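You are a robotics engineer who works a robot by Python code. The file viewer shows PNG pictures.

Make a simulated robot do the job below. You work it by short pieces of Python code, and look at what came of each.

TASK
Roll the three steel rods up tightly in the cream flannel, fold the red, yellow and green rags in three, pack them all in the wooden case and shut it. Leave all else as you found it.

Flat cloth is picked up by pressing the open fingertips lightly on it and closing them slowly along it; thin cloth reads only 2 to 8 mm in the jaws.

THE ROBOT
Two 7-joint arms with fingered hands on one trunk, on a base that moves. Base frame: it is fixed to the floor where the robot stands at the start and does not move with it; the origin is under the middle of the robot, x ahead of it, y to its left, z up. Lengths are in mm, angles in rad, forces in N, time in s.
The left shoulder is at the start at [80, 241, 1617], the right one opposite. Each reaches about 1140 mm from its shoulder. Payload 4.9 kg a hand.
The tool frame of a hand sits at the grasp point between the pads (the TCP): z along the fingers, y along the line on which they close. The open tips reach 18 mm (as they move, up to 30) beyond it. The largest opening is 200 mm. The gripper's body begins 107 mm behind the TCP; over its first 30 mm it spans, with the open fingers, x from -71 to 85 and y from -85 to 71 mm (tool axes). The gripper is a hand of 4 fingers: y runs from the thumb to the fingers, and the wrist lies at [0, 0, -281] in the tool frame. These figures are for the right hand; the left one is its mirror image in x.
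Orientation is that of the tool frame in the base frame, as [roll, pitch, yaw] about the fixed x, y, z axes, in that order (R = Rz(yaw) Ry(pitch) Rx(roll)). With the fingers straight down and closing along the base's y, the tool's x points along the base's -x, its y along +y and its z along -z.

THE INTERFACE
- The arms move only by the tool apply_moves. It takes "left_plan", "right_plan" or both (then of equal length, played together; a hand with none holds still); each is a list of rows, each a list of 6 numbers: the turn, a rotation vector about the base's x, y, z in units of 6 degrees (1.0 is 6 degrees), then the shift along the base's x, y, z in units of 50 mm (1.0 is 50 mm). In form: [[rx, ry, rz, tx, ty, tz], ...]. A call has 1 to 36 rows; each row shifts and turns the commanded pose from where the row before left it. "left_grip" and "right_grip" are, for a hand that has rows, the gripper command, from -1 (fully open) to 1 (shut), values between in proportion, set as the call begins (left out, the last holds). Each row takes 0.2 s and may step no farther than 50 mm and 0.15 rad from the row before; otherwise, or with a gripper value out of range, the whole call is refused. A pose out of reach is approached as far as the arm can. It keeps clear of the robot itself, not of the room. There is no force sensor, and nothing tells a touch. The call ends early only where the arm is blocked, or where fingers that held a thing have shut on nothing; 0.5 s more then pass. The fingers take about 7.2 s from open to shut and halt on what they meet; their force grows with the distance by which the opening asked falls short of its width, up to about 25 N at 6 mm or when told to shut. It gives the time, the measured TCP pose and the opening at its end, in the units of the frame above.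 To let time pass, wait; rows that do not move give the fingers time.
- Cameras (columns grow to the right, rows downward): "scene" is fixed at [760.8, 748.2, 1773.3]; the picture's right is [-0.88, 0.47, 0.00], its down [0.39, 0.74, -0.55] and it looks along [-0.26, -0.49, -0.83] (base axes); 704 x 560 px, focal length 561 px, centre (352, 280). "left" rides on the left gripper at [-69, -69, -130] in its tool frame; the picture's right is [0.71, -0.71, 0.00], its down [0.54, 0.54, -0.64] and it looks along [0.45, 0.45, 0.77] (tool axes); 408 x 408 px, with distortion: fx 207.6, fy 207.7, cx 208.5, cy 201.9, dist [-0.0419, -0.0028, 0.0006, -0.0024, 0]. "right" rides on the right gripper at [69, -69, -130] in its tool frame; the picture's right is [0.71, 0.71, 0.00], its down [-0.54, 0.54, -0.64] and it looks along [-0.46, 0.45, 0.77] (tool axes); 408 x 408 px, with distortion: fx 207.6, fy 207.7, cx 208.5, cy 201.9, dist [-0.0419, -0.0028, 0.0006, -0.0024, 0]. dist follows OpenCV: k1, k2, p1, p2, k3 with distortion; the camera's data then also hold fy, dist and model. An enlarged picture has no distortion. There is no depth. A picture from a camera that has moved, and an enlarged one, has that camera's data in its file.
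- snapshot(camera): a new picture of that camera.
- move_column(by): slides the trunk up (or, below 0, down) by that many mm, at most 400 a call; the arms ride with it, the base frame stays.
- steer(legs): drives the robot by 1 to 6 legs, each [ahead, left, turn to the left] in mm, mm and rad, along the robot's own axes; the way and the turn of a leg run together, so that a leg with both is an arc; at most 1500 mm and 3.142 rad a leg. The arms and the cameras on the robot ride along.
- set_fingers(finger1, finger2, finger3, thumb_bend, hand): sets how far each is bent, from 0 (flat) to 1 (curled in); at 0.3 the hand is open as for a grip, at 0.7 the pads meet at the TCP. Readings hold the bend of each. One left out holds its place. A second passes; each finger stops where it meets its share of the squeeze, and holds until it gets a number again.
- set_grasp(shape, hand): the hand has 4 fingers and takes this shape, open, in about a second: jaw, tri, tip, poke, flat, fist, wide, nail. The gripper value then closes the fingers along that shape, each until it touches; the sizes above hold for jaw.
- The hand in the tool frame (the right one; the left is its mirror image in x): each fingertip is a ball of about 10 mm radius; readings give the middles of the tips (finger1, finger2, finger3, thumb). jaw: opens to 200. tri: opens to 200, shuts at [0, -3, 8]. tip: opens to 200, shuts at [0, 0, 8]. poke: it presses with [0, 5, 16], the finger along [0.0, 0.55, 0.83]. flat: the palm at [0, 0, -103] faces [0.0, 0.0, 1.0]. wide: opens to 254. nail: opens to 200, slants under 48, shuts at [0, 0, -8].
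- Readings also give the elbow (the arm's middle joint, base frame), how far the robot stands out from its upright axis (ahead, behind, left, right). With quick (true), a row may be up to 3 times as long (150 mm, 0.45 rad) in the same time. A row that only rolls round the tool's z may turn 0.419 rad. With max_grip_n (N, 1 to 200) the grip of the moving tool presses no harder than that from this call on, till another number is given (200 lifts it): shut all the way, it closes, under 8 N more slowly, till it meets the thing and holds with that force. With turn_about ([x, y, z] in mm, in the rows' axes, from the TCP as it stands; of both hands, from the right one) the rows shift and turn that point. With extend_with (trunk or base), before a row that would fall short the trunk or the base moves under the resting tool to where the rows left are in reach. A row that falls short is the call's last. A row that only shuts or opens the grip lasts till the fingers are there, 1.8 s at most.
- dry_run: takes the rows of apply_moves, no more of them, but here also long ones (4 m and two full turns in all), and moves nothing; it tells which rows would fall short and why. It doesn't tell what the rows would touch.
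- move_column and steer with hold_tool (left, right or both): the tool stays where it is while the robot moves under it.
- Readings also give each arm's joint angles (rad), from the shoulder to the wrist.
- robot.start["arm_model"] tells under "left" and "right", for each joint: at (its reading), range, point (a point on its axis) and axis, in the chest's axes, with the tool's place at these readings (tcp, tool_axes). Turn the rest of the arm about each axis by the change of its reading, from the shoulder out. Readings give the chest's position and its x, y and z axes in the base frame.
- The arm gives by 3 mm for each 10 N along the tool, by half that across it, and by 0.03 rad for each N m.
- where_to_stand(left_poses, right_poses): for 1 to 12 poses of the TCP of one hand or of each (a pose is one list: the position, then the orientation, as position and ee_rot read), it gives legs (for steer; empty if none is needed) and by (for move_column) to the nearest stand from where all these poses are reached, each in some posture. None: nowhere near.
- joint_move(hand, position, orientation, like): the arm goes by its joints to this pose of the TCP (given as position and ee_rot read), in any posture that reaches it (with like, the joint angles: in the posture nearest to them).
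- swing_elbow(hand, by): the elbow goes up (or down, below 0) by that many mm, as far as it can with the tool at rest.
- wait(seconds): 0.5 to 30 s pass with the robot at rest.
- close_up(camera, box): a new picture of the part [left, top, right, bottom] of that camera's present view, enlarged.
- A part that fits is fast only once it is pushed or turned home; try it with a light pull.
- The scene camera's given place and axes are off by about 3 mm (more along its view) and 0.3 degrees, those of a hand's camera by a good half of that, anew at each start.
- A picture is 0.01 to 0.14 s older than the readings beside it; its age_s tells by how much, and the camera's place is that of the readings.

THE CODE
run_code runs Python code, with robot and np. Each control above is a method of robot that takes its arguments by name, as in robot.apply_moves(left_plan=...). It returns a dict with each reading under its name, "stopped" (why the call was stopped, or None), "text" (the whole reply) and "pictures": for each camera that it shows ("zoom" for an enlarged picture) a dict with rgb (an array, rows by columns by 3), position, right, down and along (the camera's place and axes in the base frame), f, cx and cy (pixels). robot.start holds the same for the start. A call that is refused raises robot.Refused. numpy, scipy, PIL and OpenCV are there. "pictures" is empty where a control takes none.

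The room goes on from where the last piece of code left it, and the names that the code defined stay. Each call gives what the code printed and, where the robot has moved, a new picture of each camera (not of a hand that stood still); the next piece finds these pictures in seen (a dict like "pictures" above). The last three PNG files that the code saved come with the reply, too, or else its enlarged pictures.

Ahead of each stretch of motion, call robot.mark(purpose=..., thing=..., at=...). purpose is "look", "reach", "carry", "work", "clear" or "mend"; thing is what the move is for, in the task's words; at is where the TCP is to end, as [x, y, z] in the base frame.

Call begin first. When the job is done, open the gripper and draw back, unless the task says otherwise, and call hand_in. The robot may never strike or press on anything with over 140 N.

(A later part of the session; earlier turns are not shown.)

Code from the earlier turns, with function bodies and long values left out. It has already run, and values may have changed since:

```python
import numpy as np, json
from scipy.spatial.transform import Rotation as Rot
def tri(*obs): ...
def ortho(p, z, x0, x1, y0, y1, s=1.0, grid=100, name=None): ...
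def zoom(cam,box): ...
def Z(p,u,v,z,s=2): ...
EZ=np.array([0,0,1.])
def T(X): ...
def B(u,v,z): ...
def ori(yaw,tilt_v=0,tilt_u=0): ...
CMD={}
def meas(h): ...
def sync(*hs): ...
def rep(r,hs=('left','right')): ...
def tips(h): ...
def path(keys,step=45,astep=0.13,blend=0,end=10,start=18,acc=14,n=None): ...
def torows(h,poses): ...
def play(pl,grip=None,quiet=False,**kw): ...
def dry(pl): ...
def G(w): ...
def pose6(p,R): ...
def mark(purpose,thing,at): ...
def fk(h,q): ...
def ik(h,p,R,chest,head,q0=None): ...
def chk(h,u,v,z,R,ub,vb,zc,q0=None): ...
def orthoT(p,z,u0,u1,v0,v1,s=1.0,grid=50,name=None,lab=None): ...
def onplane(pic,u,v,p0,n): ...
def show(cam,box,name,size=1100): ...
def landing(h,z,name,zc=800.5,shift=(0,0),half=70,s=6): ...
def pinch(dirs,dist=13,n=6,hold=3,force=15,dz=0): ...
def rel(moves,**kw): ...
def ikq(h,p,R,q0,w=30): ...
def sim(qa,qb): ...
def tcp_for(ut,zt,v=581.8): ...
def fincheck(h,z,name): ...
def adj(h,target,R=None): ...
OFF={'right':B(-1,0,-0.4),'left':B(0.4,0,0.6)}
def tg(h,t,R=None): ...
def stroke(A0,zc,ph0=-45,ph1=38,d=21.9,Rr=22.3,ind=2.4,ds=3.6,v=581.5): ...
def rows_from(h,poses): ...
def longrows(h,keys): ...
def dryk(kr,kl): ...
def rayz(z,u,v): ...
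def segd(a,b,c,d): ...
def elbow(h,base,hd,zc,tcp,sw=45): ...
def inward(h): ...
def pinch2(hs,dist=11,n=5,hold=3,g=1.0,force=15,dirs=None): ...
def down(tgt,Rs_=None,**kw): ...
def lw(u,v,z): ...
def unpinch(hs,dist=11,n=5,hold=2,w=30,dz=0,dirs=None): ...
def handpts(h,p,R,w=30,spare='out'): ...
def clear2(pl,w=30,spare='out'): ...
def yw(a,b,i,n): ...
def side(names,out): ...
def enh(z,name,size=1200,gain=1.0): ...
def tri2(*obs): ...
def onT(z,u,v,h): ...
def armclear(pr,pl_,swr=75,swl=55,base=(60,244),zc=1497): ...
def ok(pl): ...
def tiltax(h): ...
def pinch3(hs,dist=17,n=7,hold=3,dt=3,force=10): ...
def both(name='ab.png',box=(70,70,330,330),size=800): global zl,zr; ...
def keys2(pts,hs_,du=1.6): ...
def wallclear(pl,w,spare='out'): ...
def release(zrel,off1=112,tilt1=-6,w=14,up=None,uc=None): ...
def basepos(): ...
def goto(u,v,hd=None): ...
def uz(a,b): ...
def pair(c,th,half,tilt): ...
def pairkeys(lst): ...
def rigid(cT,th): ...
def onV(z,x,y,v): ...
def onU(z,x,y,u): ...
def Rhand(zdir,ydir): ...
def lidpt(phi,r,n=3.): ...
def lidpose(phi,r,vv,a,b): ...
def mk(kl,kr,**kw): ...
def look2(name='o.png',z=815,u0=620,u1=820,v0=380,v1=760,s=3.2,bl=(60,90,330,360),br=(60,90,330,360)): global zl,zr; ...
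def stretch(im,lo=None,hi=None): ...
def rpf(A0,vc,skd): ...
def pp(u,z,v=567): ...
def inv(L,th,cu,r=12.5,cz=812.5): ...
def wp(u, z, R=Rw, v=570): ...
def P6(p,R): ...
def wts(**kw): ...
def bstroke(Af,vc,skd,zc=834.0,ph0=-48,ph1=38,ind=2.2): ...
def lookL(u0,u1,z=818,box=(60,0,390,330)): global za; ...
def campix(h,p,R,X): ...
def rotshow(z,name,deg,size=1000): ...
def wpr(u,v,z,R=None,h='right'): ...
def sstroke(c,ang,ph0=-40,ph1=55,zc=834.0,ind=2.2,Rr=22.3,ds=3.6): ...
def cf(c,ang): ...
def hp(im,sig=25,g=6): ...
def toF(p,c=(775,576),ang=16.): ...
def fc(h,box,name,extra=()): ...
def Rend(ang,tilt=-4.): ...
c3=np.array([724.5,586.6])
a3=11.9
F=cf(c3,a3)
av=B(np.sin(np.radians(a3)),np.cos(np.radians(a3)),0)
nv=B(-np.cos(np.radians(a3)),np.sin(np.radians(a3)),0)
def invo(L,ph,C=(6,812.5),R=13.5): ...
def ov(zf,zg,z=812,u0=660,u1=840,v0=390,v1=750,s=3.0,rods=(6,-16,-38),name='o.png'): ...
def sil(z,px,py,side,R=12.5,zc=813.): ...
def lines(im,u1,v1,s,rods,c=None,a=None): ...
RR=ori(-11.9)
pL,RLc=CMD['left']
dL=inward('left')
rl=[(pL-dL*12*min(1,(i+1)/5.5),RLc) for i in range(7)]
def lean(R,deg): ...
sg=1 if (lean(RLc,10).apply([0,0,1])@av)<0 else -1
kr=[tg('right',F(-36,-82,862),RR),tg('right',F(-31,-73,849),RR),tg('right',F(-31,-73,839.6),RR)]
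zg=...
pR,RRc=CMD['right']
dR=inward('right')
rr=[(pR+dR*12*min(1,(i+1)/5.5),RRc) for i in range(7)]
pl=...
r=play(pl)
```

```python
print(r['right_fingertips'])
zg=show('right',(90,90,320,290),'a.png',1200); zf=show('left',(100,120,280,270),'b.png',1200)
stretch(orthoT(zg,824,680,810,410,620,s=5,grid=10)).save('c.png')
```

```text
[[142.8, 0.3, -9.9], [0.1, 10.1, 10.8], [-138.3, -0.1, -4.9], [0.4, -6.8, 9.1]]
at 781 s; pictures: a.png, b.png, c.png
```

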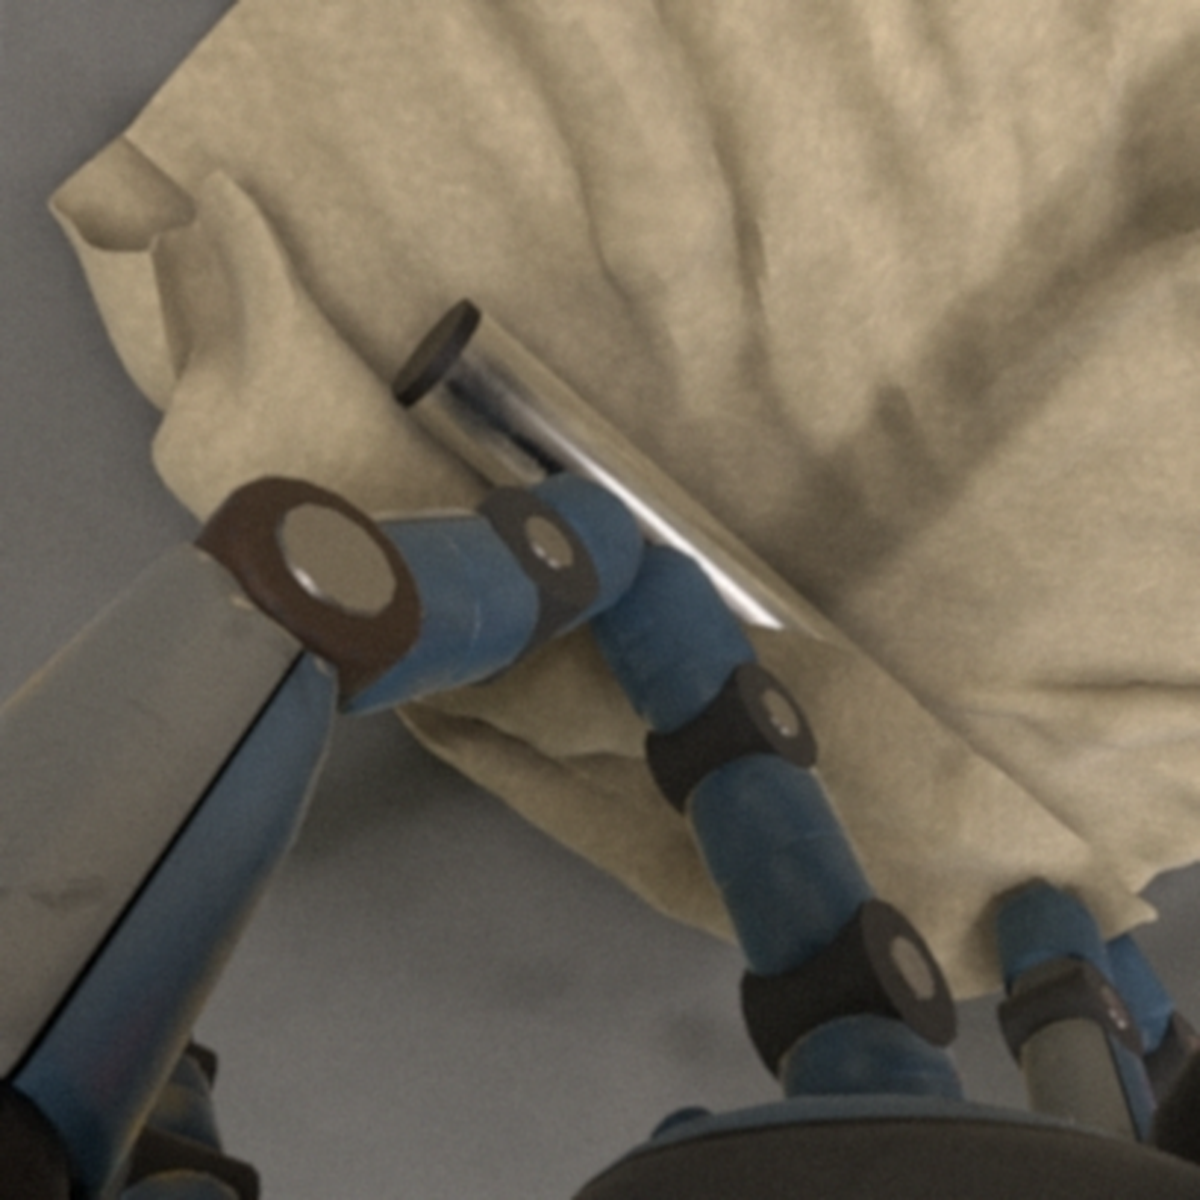

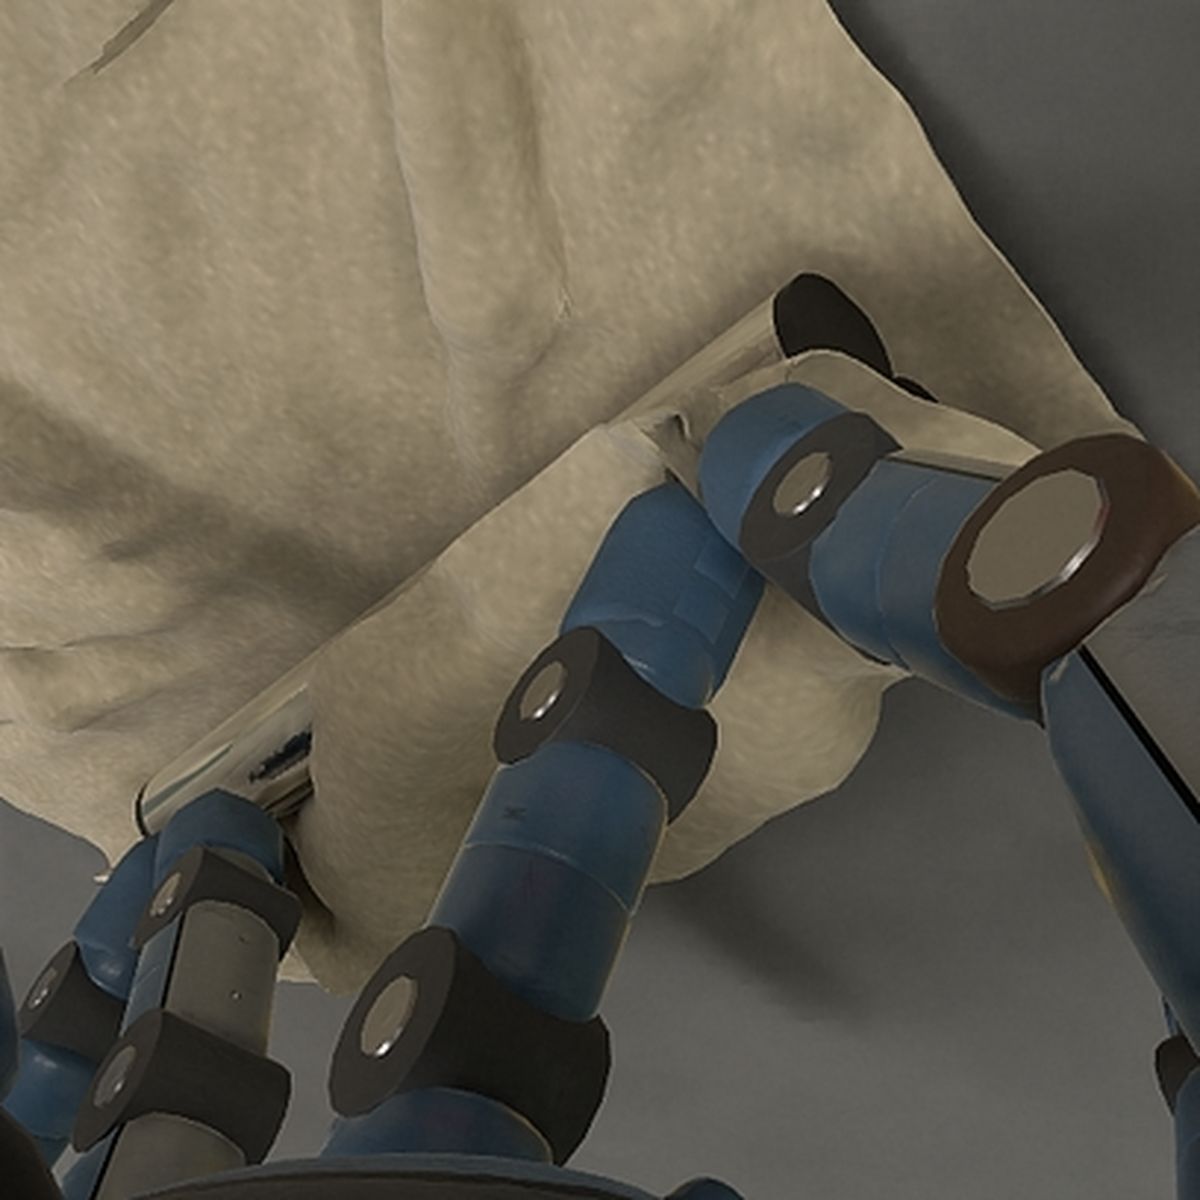

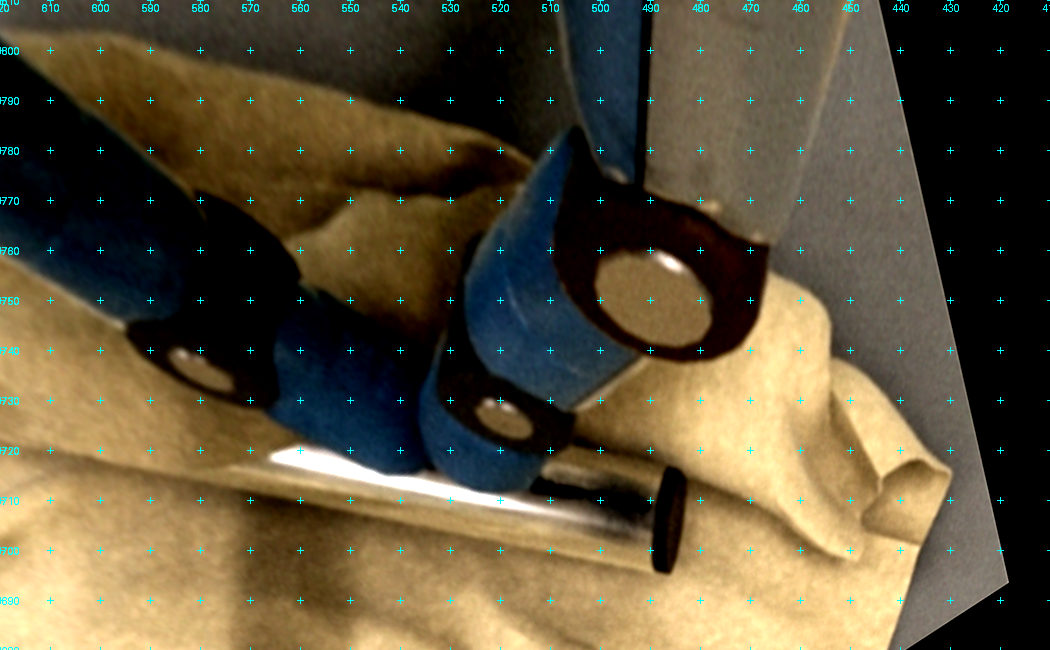

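```python
print('near rod',toF(onT(zg,432,348,812.5),c3,a3),toF(onT(zf,840,335,812.5),c3,a3),[sil(zg,*p,1,R=11,zc=812.5) for p in ((485,315),(700,505))],[sil(zf,*p,1,R=11,zc=812.5) for p in ((770,300),(620,410),(160,785))])
print('far',[sil(zg,*p,-1) for p in ((420,745),(550,840),(670,918),(970,998))],[sil(zf,*p,-1) for p in ((905,680),(835,790),(690,878))])
OFF['right']=meas('right')[0]-CMD['right'][0]
kr=[tg('right',F(-10,-64,860),RR),tg('right',F(-31,-68,866),RR)]
pl=path({'right':kr},blend=3,step=12,start=6,end=4,acc=4)
print(len(pl['right']),clear2(pl,44,'in'))
mark('mend','cream flannel: right part of its inner turn',B(*F(-31,-68,840)))
if min(clear2(pl,44,'in'))>=12:
    r=play(pl,grip={'right':G(44)})
    zg10=show('right',(120,95,310,285),'a.png',1200); zf10=show('left',(100,170,220,270),'b.png',1100)
    landing('right',zg10,'c.png',zc=825,half=65,s=7)
```

```text
near rod [  -6.7 -101.2] [ -6.1 100.5] [(-7.8, -98.6), (-7.1, -46.8)] [(-8.1, 97.1), (-7.4, 67.5), (-11.4, -88.9)]
far [(-64.3, -45.2), (-67.4, -2.8), (-67.9, 40.4), (-34.6, 128.1)] [(-48.2, 62.9), (-64.0, 31.9), (-70.0, -14.9)]
5 [8, 10, 15, 19, 22]
at 781 s; pictures: none, as the robot has not moved
```

```python
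kr=[tg('right',F(-9,-70,860),RR),tg('right',F(-31,-72,866),RR)]
pl=path({'right':kr},blend=3,step=12,start=6,end=4,acc=4)
print(len(pl['right']),clear2(pl,44,'in'))
if min(clear2(pl,44,'in')[1:])>=12:
    r=play(pl,grip={'right':G(44)})
    zg10=show('right',(120,95,310,285),'a.png',1200); zf10=show('left',(100,170,220,270),'b.png',1100)
    landing('right',zg10,'c.png',zc=825,half=65,s=7)
```

```text
5 [10, 15, 19, 23, 25]
right t=782.3 T [739.5 509.4 866.1] err [ 0.3  1.1 -0.2] rot err 0.2 w 45.4 tip bend [0.0, 0.61, 0.0, 0.61] q [0.354, 1.257, -1.998, 1.363, 1.319, -1.103, -0.23]
at 782 s; pictures: scene, right, a.png, b.png, c.png
```

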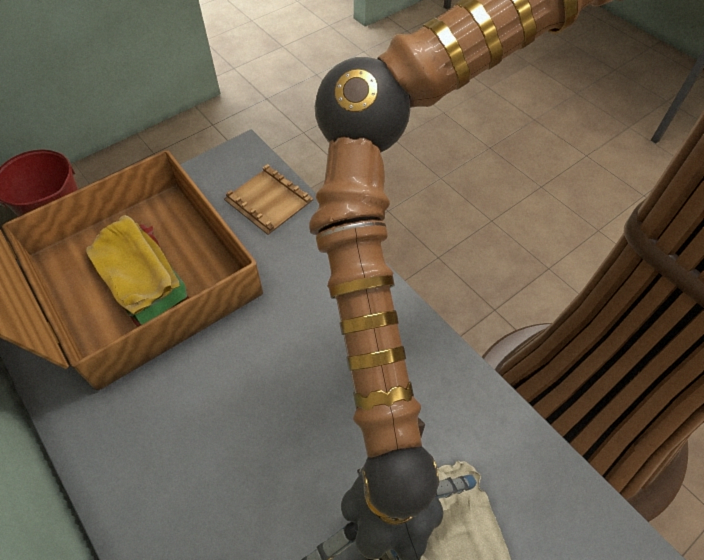

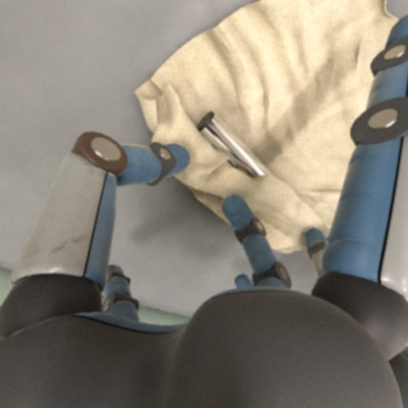

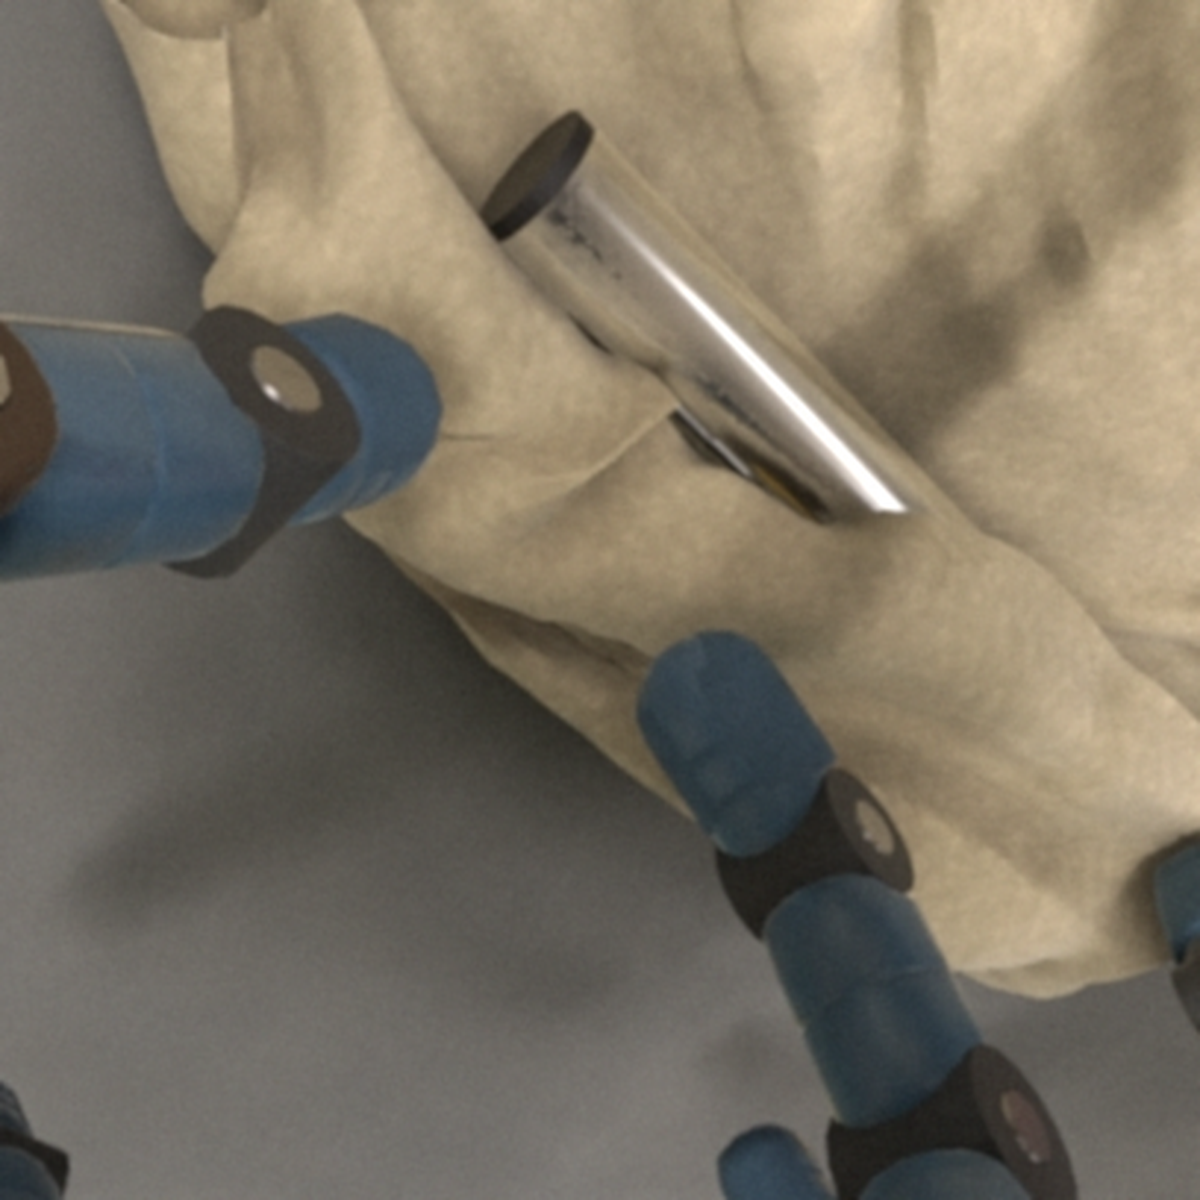

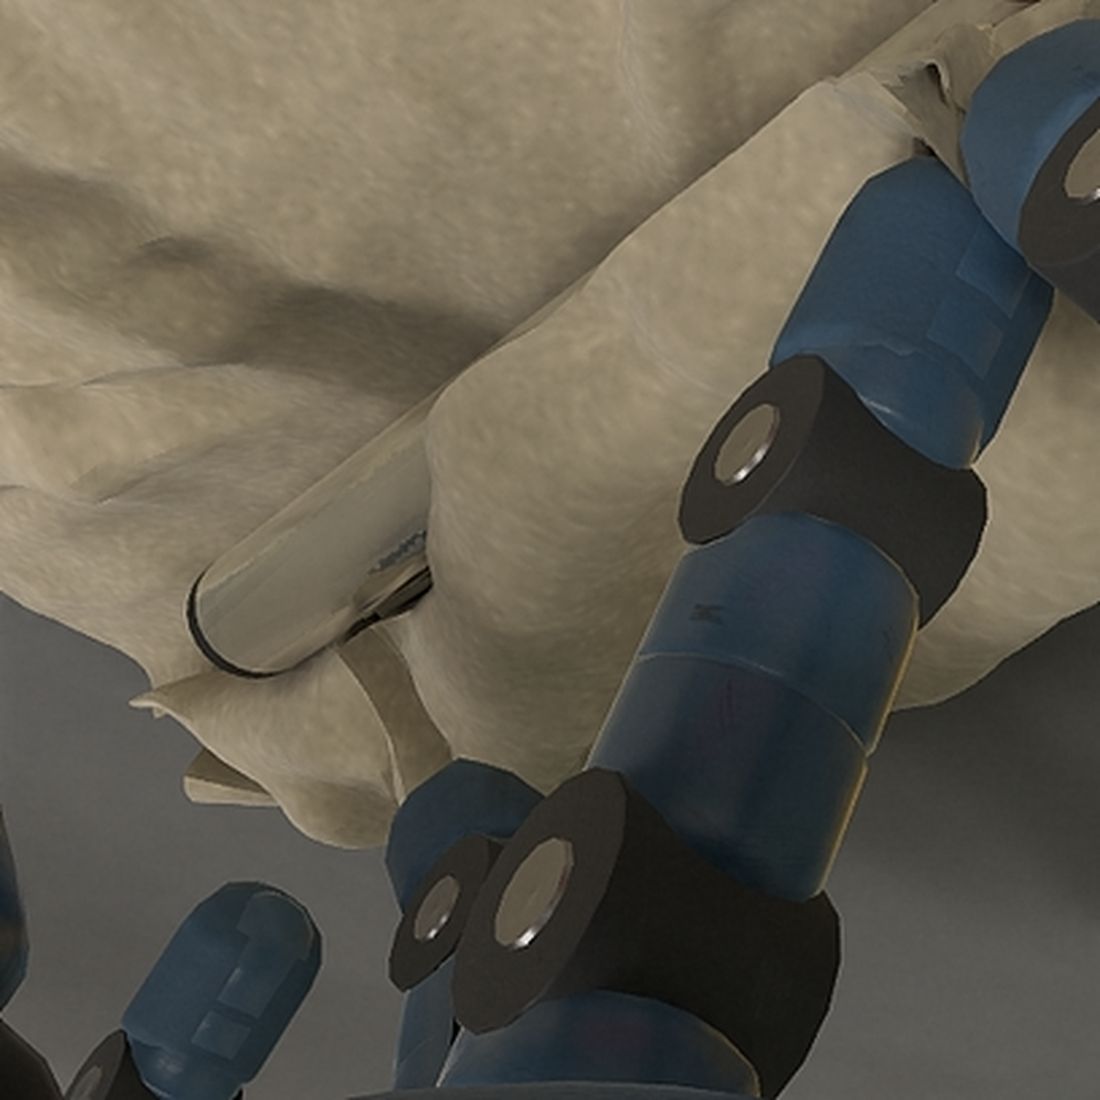

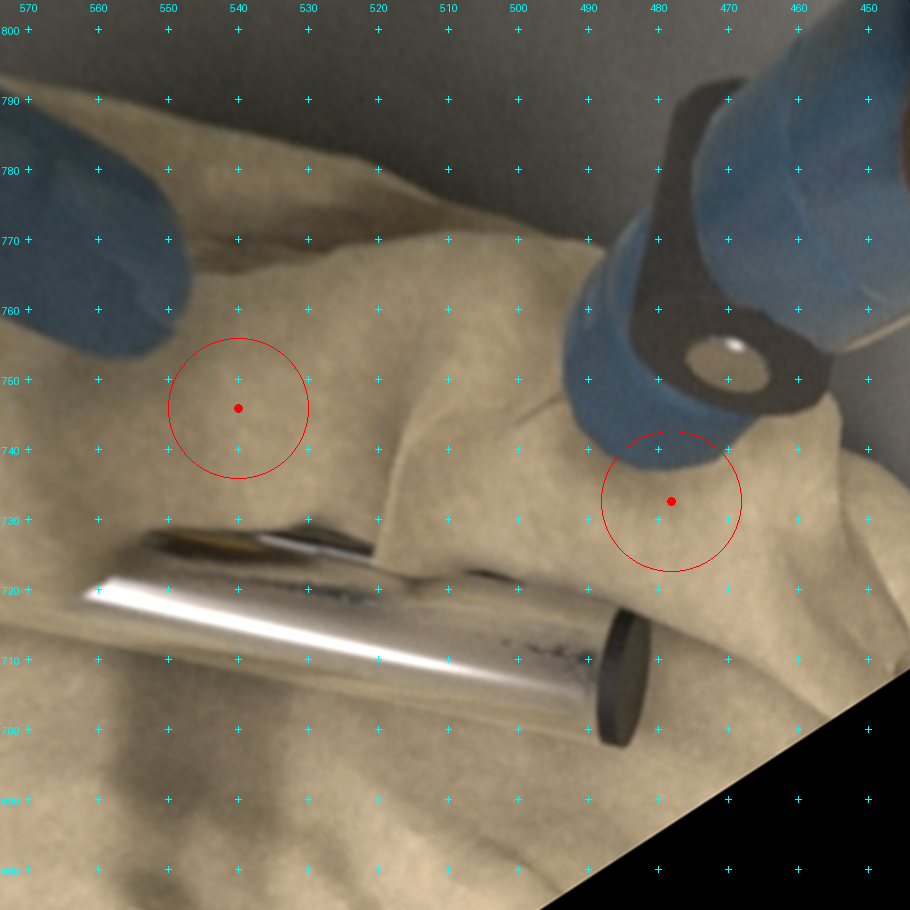

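```python
OFF['right']=meas('right')[0]-CMD['right'][0]
pl=path({'right':[tg('right',F(-29.5,-66,850),RR),tg('right',F(-29.5,-66,839.4),RR)]},blend=2,step=12,start=9,end=3,acc=4)
print(clear2(pl,44,'in'))
r=play(pl)
print(np.round(tips('right')[[1,3]],1))
pR,RRc=CMD['right'];dR=inward('right')
rr=[(pR+dR*5*min(1,(i+1)/8),RRc) for i in range(10)]
for z in (3,7,12): rr.append((rr[9][0]+EZ*z+nv*z*0.3,RRc))
r=play({'right':rr},grip={'right':1.0},max_grip_n=14)
print(r['right_fingertips'])
zg=show('right',(120,95,310,285),'a.png',1000); zf=show('left',(100,170,220,270),'b.png',1000)
```

```text
[22, 21, 22, 23]
right t=783.6 T [739.6 516.  840.6] err [0.1 1.2 1. ] rot err 0.2 w 45.4 tip bend [0.0, 0.61, 0.0, 0.61] q [0.321, 1.227, -2.012, 1.304, 1.319, -1.07, -0.243]
[[745.9 546.5 832.6]
 [732.6 484.8 832.9]]
right t=788.6 T [737.  521.7 851.6] err [0.1 1.2 0. ] rot err 0.2 w 1.6 tip bend [0.26, 0.68, 0.26, 0.7] q [0.323, 1.239, -2.002, 1.33, 1.316, -1.087, -0.223]
[[114.8, 1.3, 7.0], [0.2, 17.0, 7.0], [-115.2, -0.5, 5.7], [-0.4, -3.3, 8.1]]
at 789 s; pictures: scene, right, a.png, b.png
```

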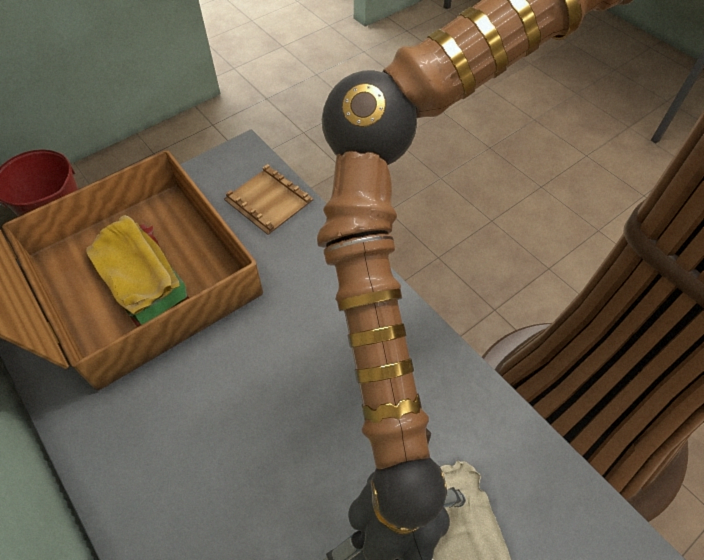

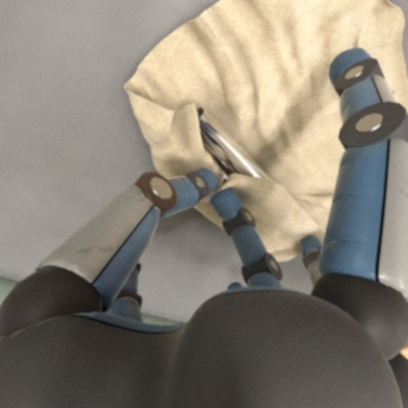

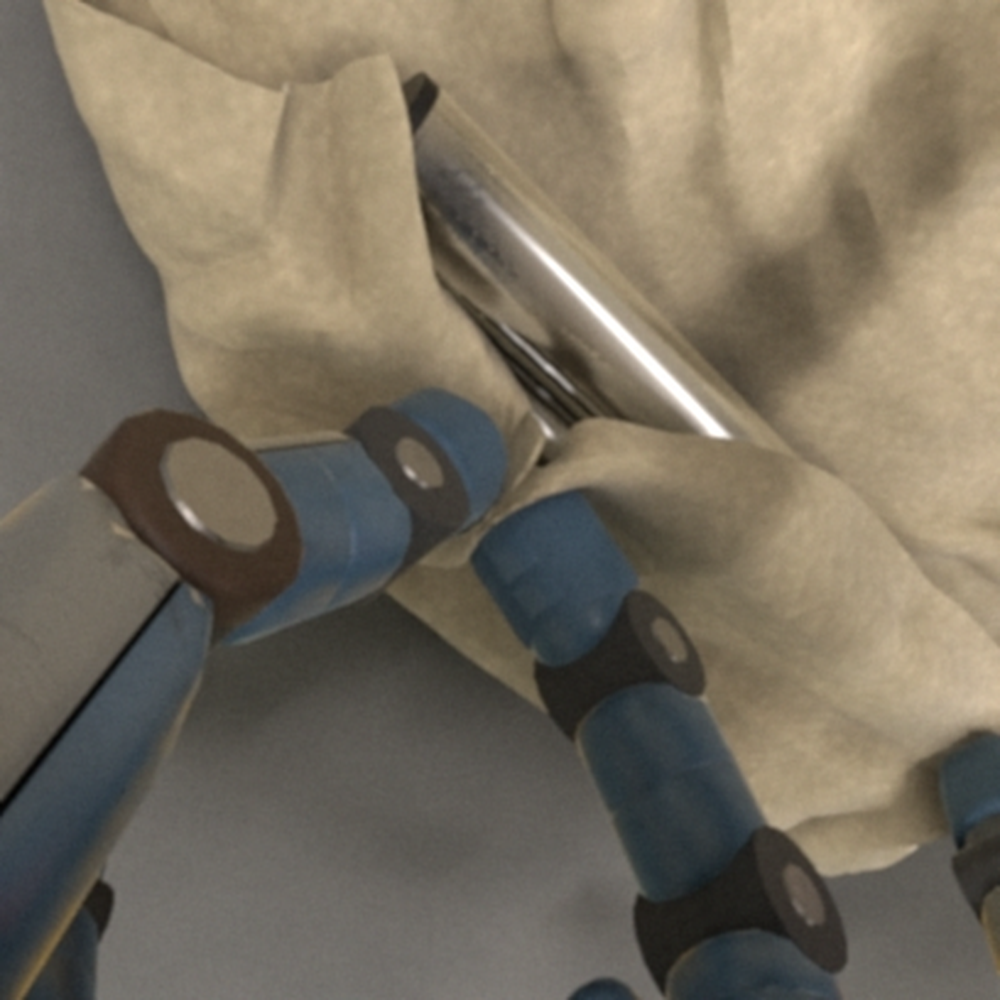

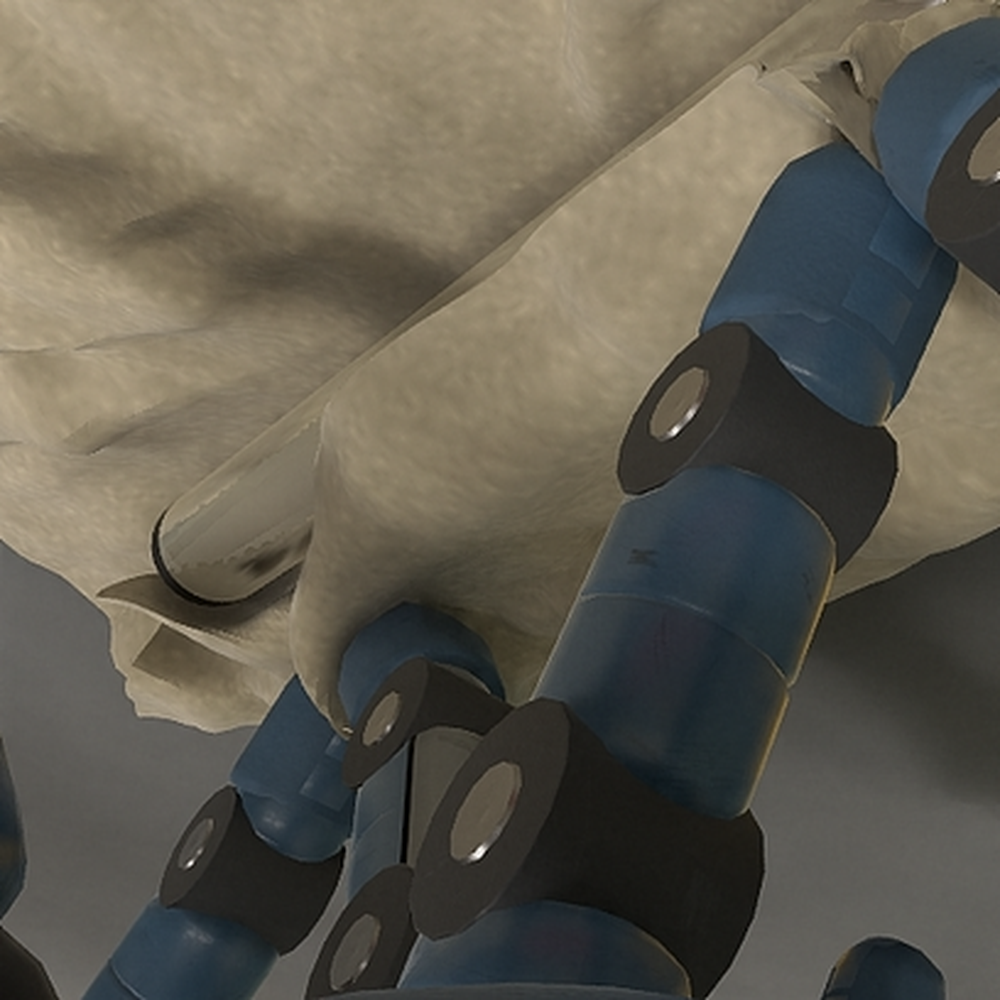

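```python
OFF['right']=meas('right')[0]-CMD['right'][0]
pl=path({'right':[tg('right',F(-10,-65,851)),tg('right',F(4,-68,848))]},step=9,start=5,end=4,acc=3,blend=2)
print(len(pl['right']),min(clear2(pl,4,'in')))
r=play(pl)
print(r['right_fingertips'],r['left_fingertips'])
zg=show('right',(90,90,330,300),'a.png',1100); zf=show('left',(100,120,280,270),'b.png',1100)
```

```text
5 36
right t=790.1 T [706.7 522.  847.4] err [ 0.2  2.4 -0.6] rot err 0.3 w 1.6 tip bend [0.26, 0.68, 0.26, 0.7] q [0.351, 1.239, -2.039, 1.421, 1.272, -1.075, -0.143]
[[114.8, 1.3, 7.0], [0.2, 17.0, 7.0], [-115.2, -0.5, 5.7], [-0.4, -3.3, 8.1]] [[-115.4, 0.2, 6.3], [1.2, 8.6, 11.9], [115.2, -0.1, 6.7], [-0.5, -8.8, 11.3]]
at 790 s; pictures: scene, right, a.png, b.png
```

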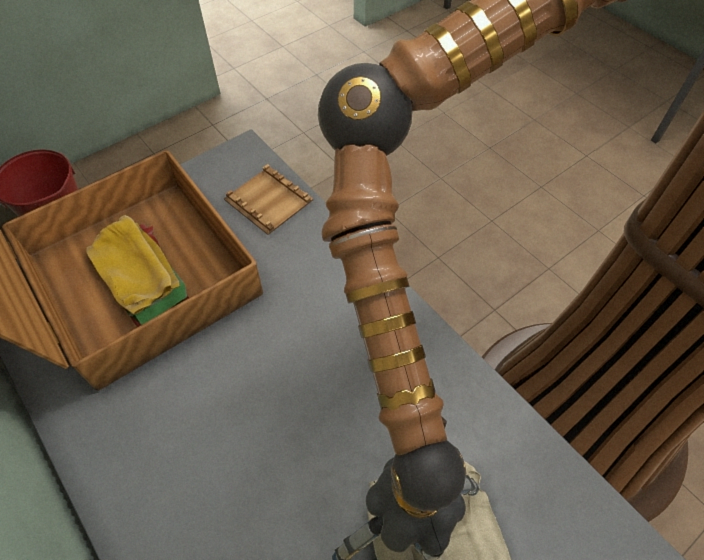

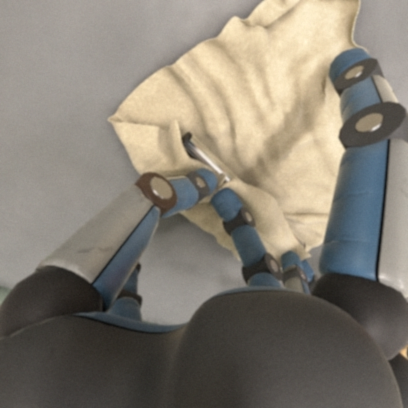

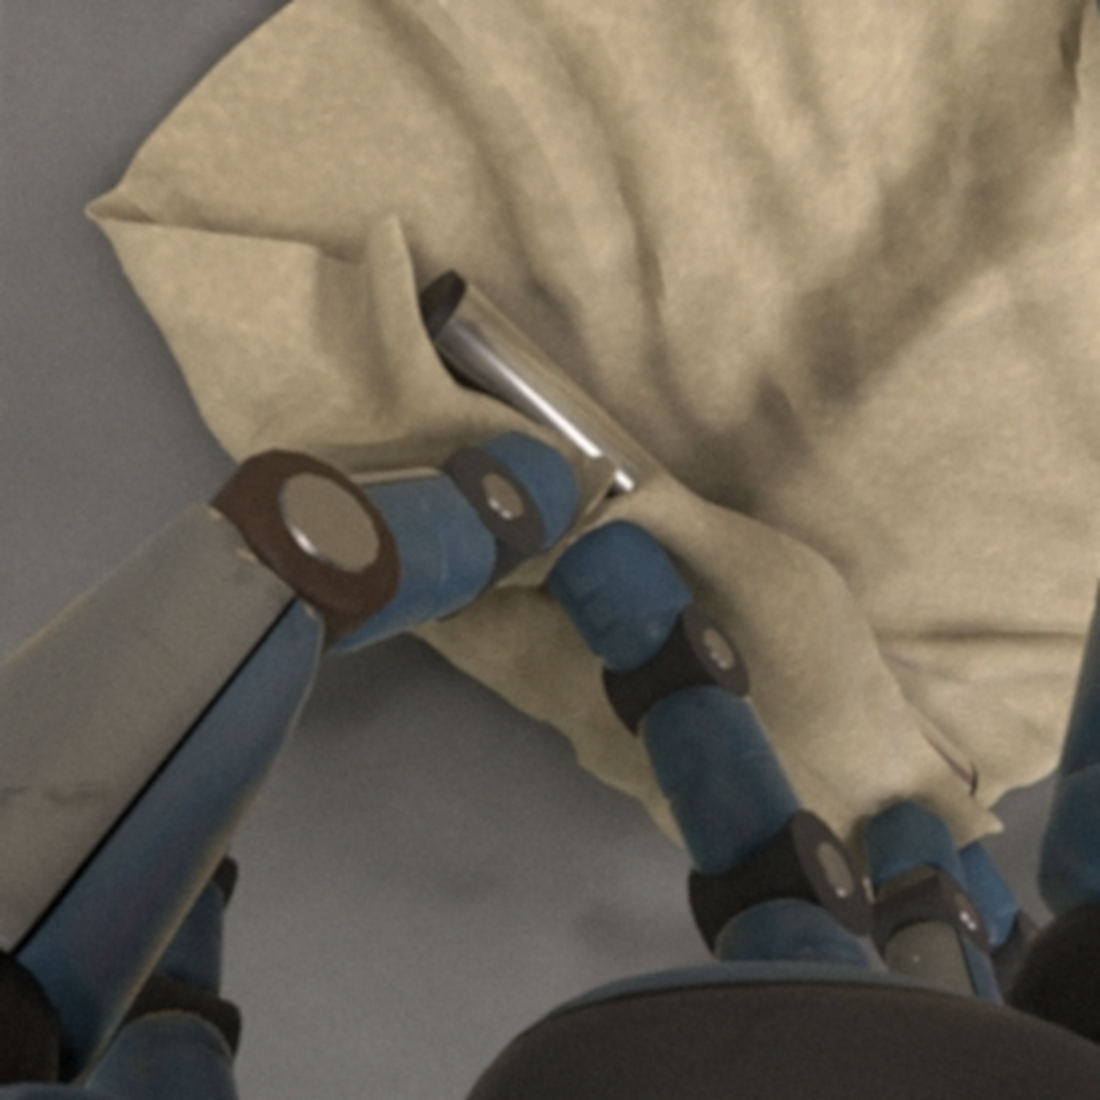

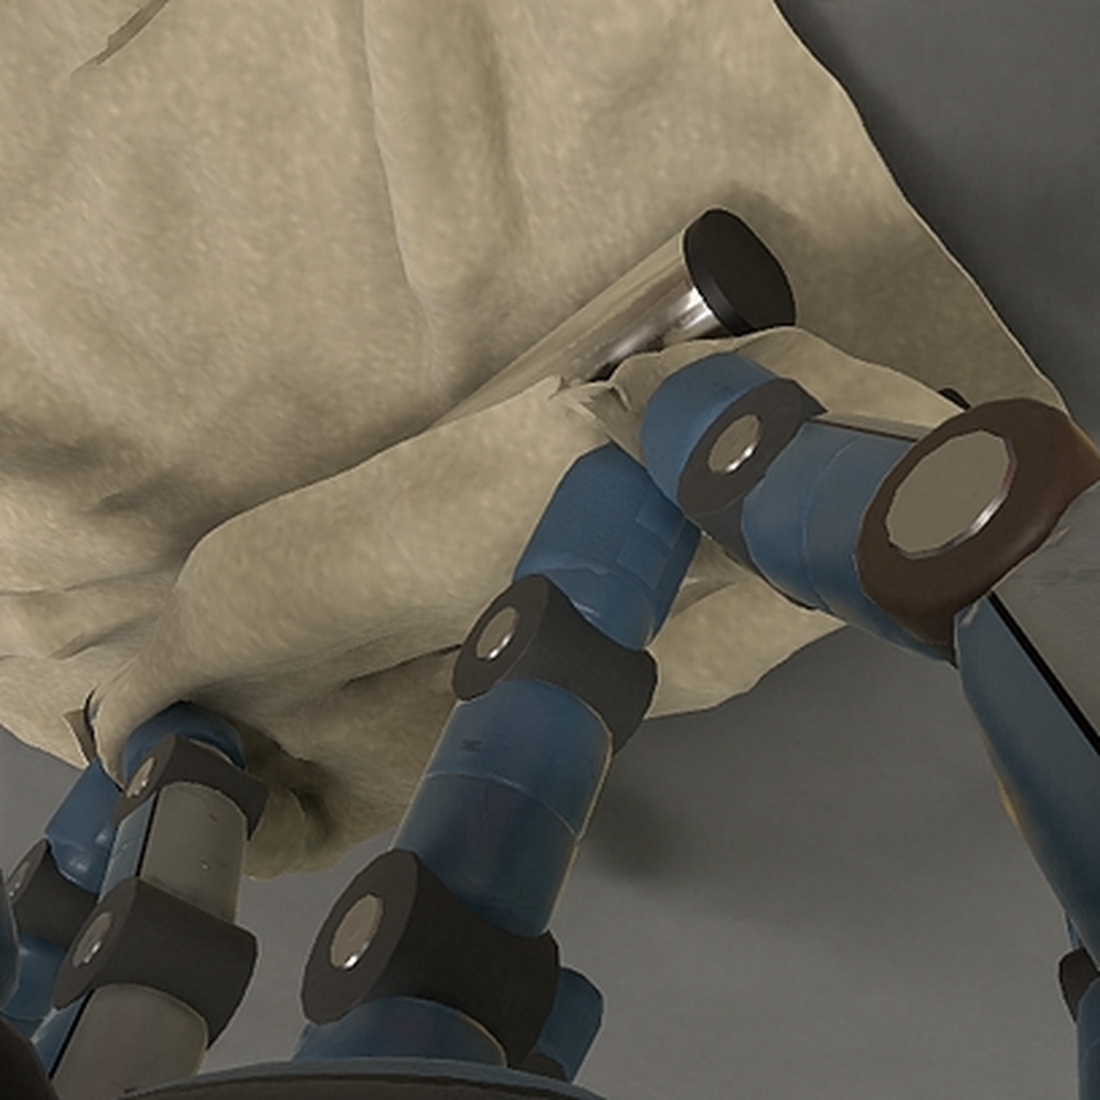

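```python
print('near rod',toF(onT(zg,438,305,812.5),c3,a3),toF(onT(zf,745,270,812.5),c3,a3),[sil(zg,*p,1,R=11,zc=812.5) for p in ((468,283),(660,468))],[sil(zf,*p,1,R=11,zc=812.5) for p in ((683,232),(460,402))])
print('far',[sil(zg,*p,-1) for p in ((160,335),(220,435),(420,640),(500,692),(580,765),(670,835))],[sil(zf,*p,-1) for p in ((835,632),(745,693),(660,717),(380,835),(280,878))])
print('corner R',[toF(onT(zg,395,215,z),c3,a3) for z in (812,825,835)])
ov(zf,zg,z=815,u0=660,u1=820,v0=400,v1=730,s=3.3,rods=(-1,-23,-45))
```

```text
near rod [  9.9 -99.5] [  1.9 100.4] [(5.4, -98.3), (4.0, -42.3)] [(0.2, 98.0), (1.5, 47.7)]
far [(-17.0, -133.3), (-27.5, -113.2), (-42.4, -46.3), (-42.1, -19.5), (-47.7, 16.9), (-51.2, 60.5)] [(-49.3, 60.6), (-53.3, 33.9), (-49.5, 13.5), (-44.9, -84.2), (-43.0, -130.8)]
corner R [array([  16.9, -115.6]), array([  21.3, -117.3]), array([  24.7, -118.5])]
at 790 s; pictures: o.png
```

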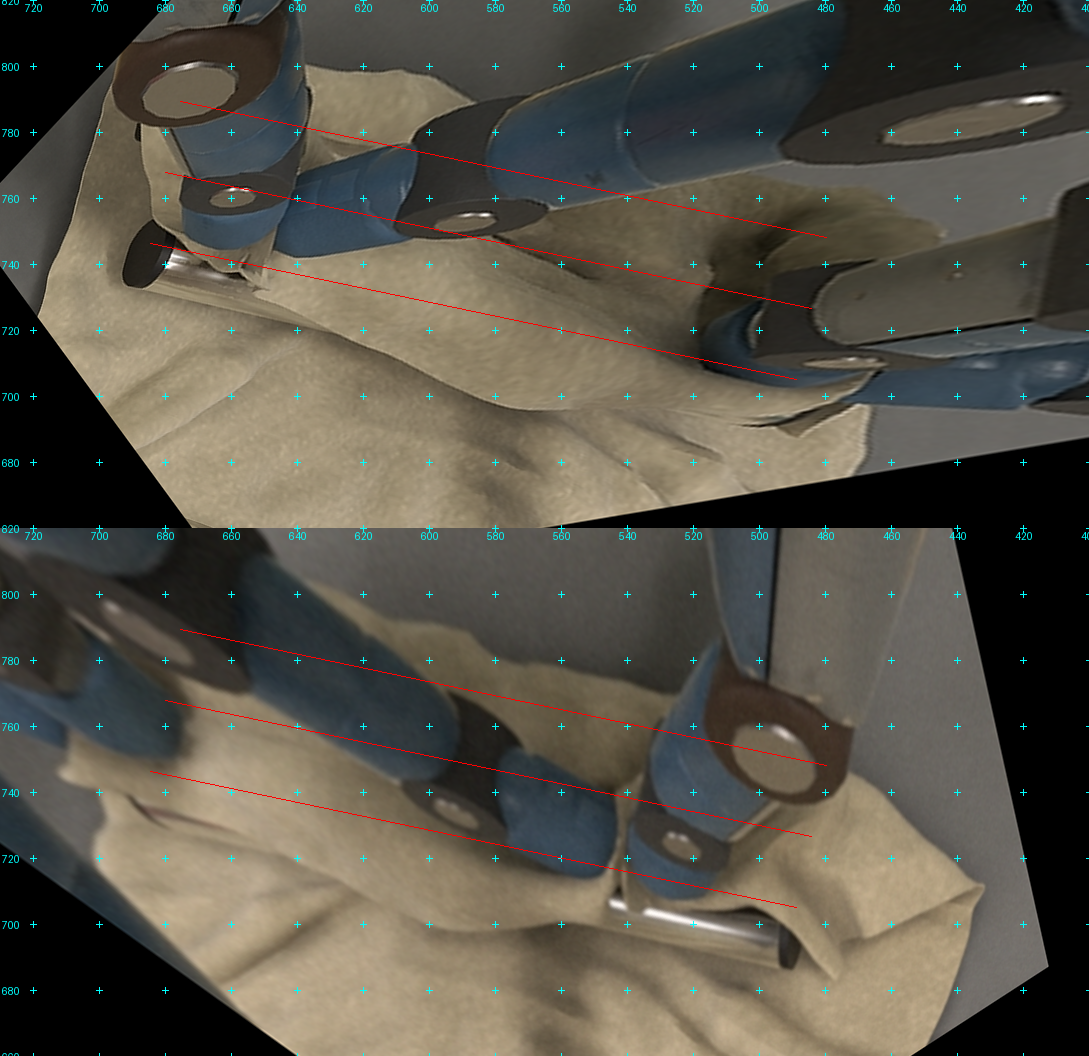

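```python
for h in ('left','right'): OFF[h]=meas(h)[0]-CMD[h][0]
pl=path({'left':[tg('left',F(9,89,849)),tg('left',F(19,89,844))],'right':[tg('right',F(6,-69,846)),tg('right',F(8,-70,843))]},step=7,start=5,end=3,acc=3,blend=2)
print(len(pl['right']),min(clear2(pl,4,'in')))
r=play(pl)
zg=show('right',(90,90,330,300),'a.png',1100); zf=show('left',(100,120,280,270),'b.png',1100)
```

```text
5 40
left t=791.3 T [724.6 676.9 844.3] err [ 1.7 -2.4 -1.1] rot err 0.3 w 0.0 tip bend [0.26, 0.68, 0.26, 0.7] q [0.649, 1.204, -2.025, 1.431, 1.417, -0.955, -0.922]
right t=791.3 T [702.  521.  843.4] err [-0.   3.7 -0.2] rot err 0.4 w 1.6 tip bend [0.26, 0.68, 0.26, 0.7] q [0.358, 1.232, -2.044, 1.428, 1.262, -1.072, -0.136]
at 791 s; pictures: scene, right, left, a.png, b.png
```

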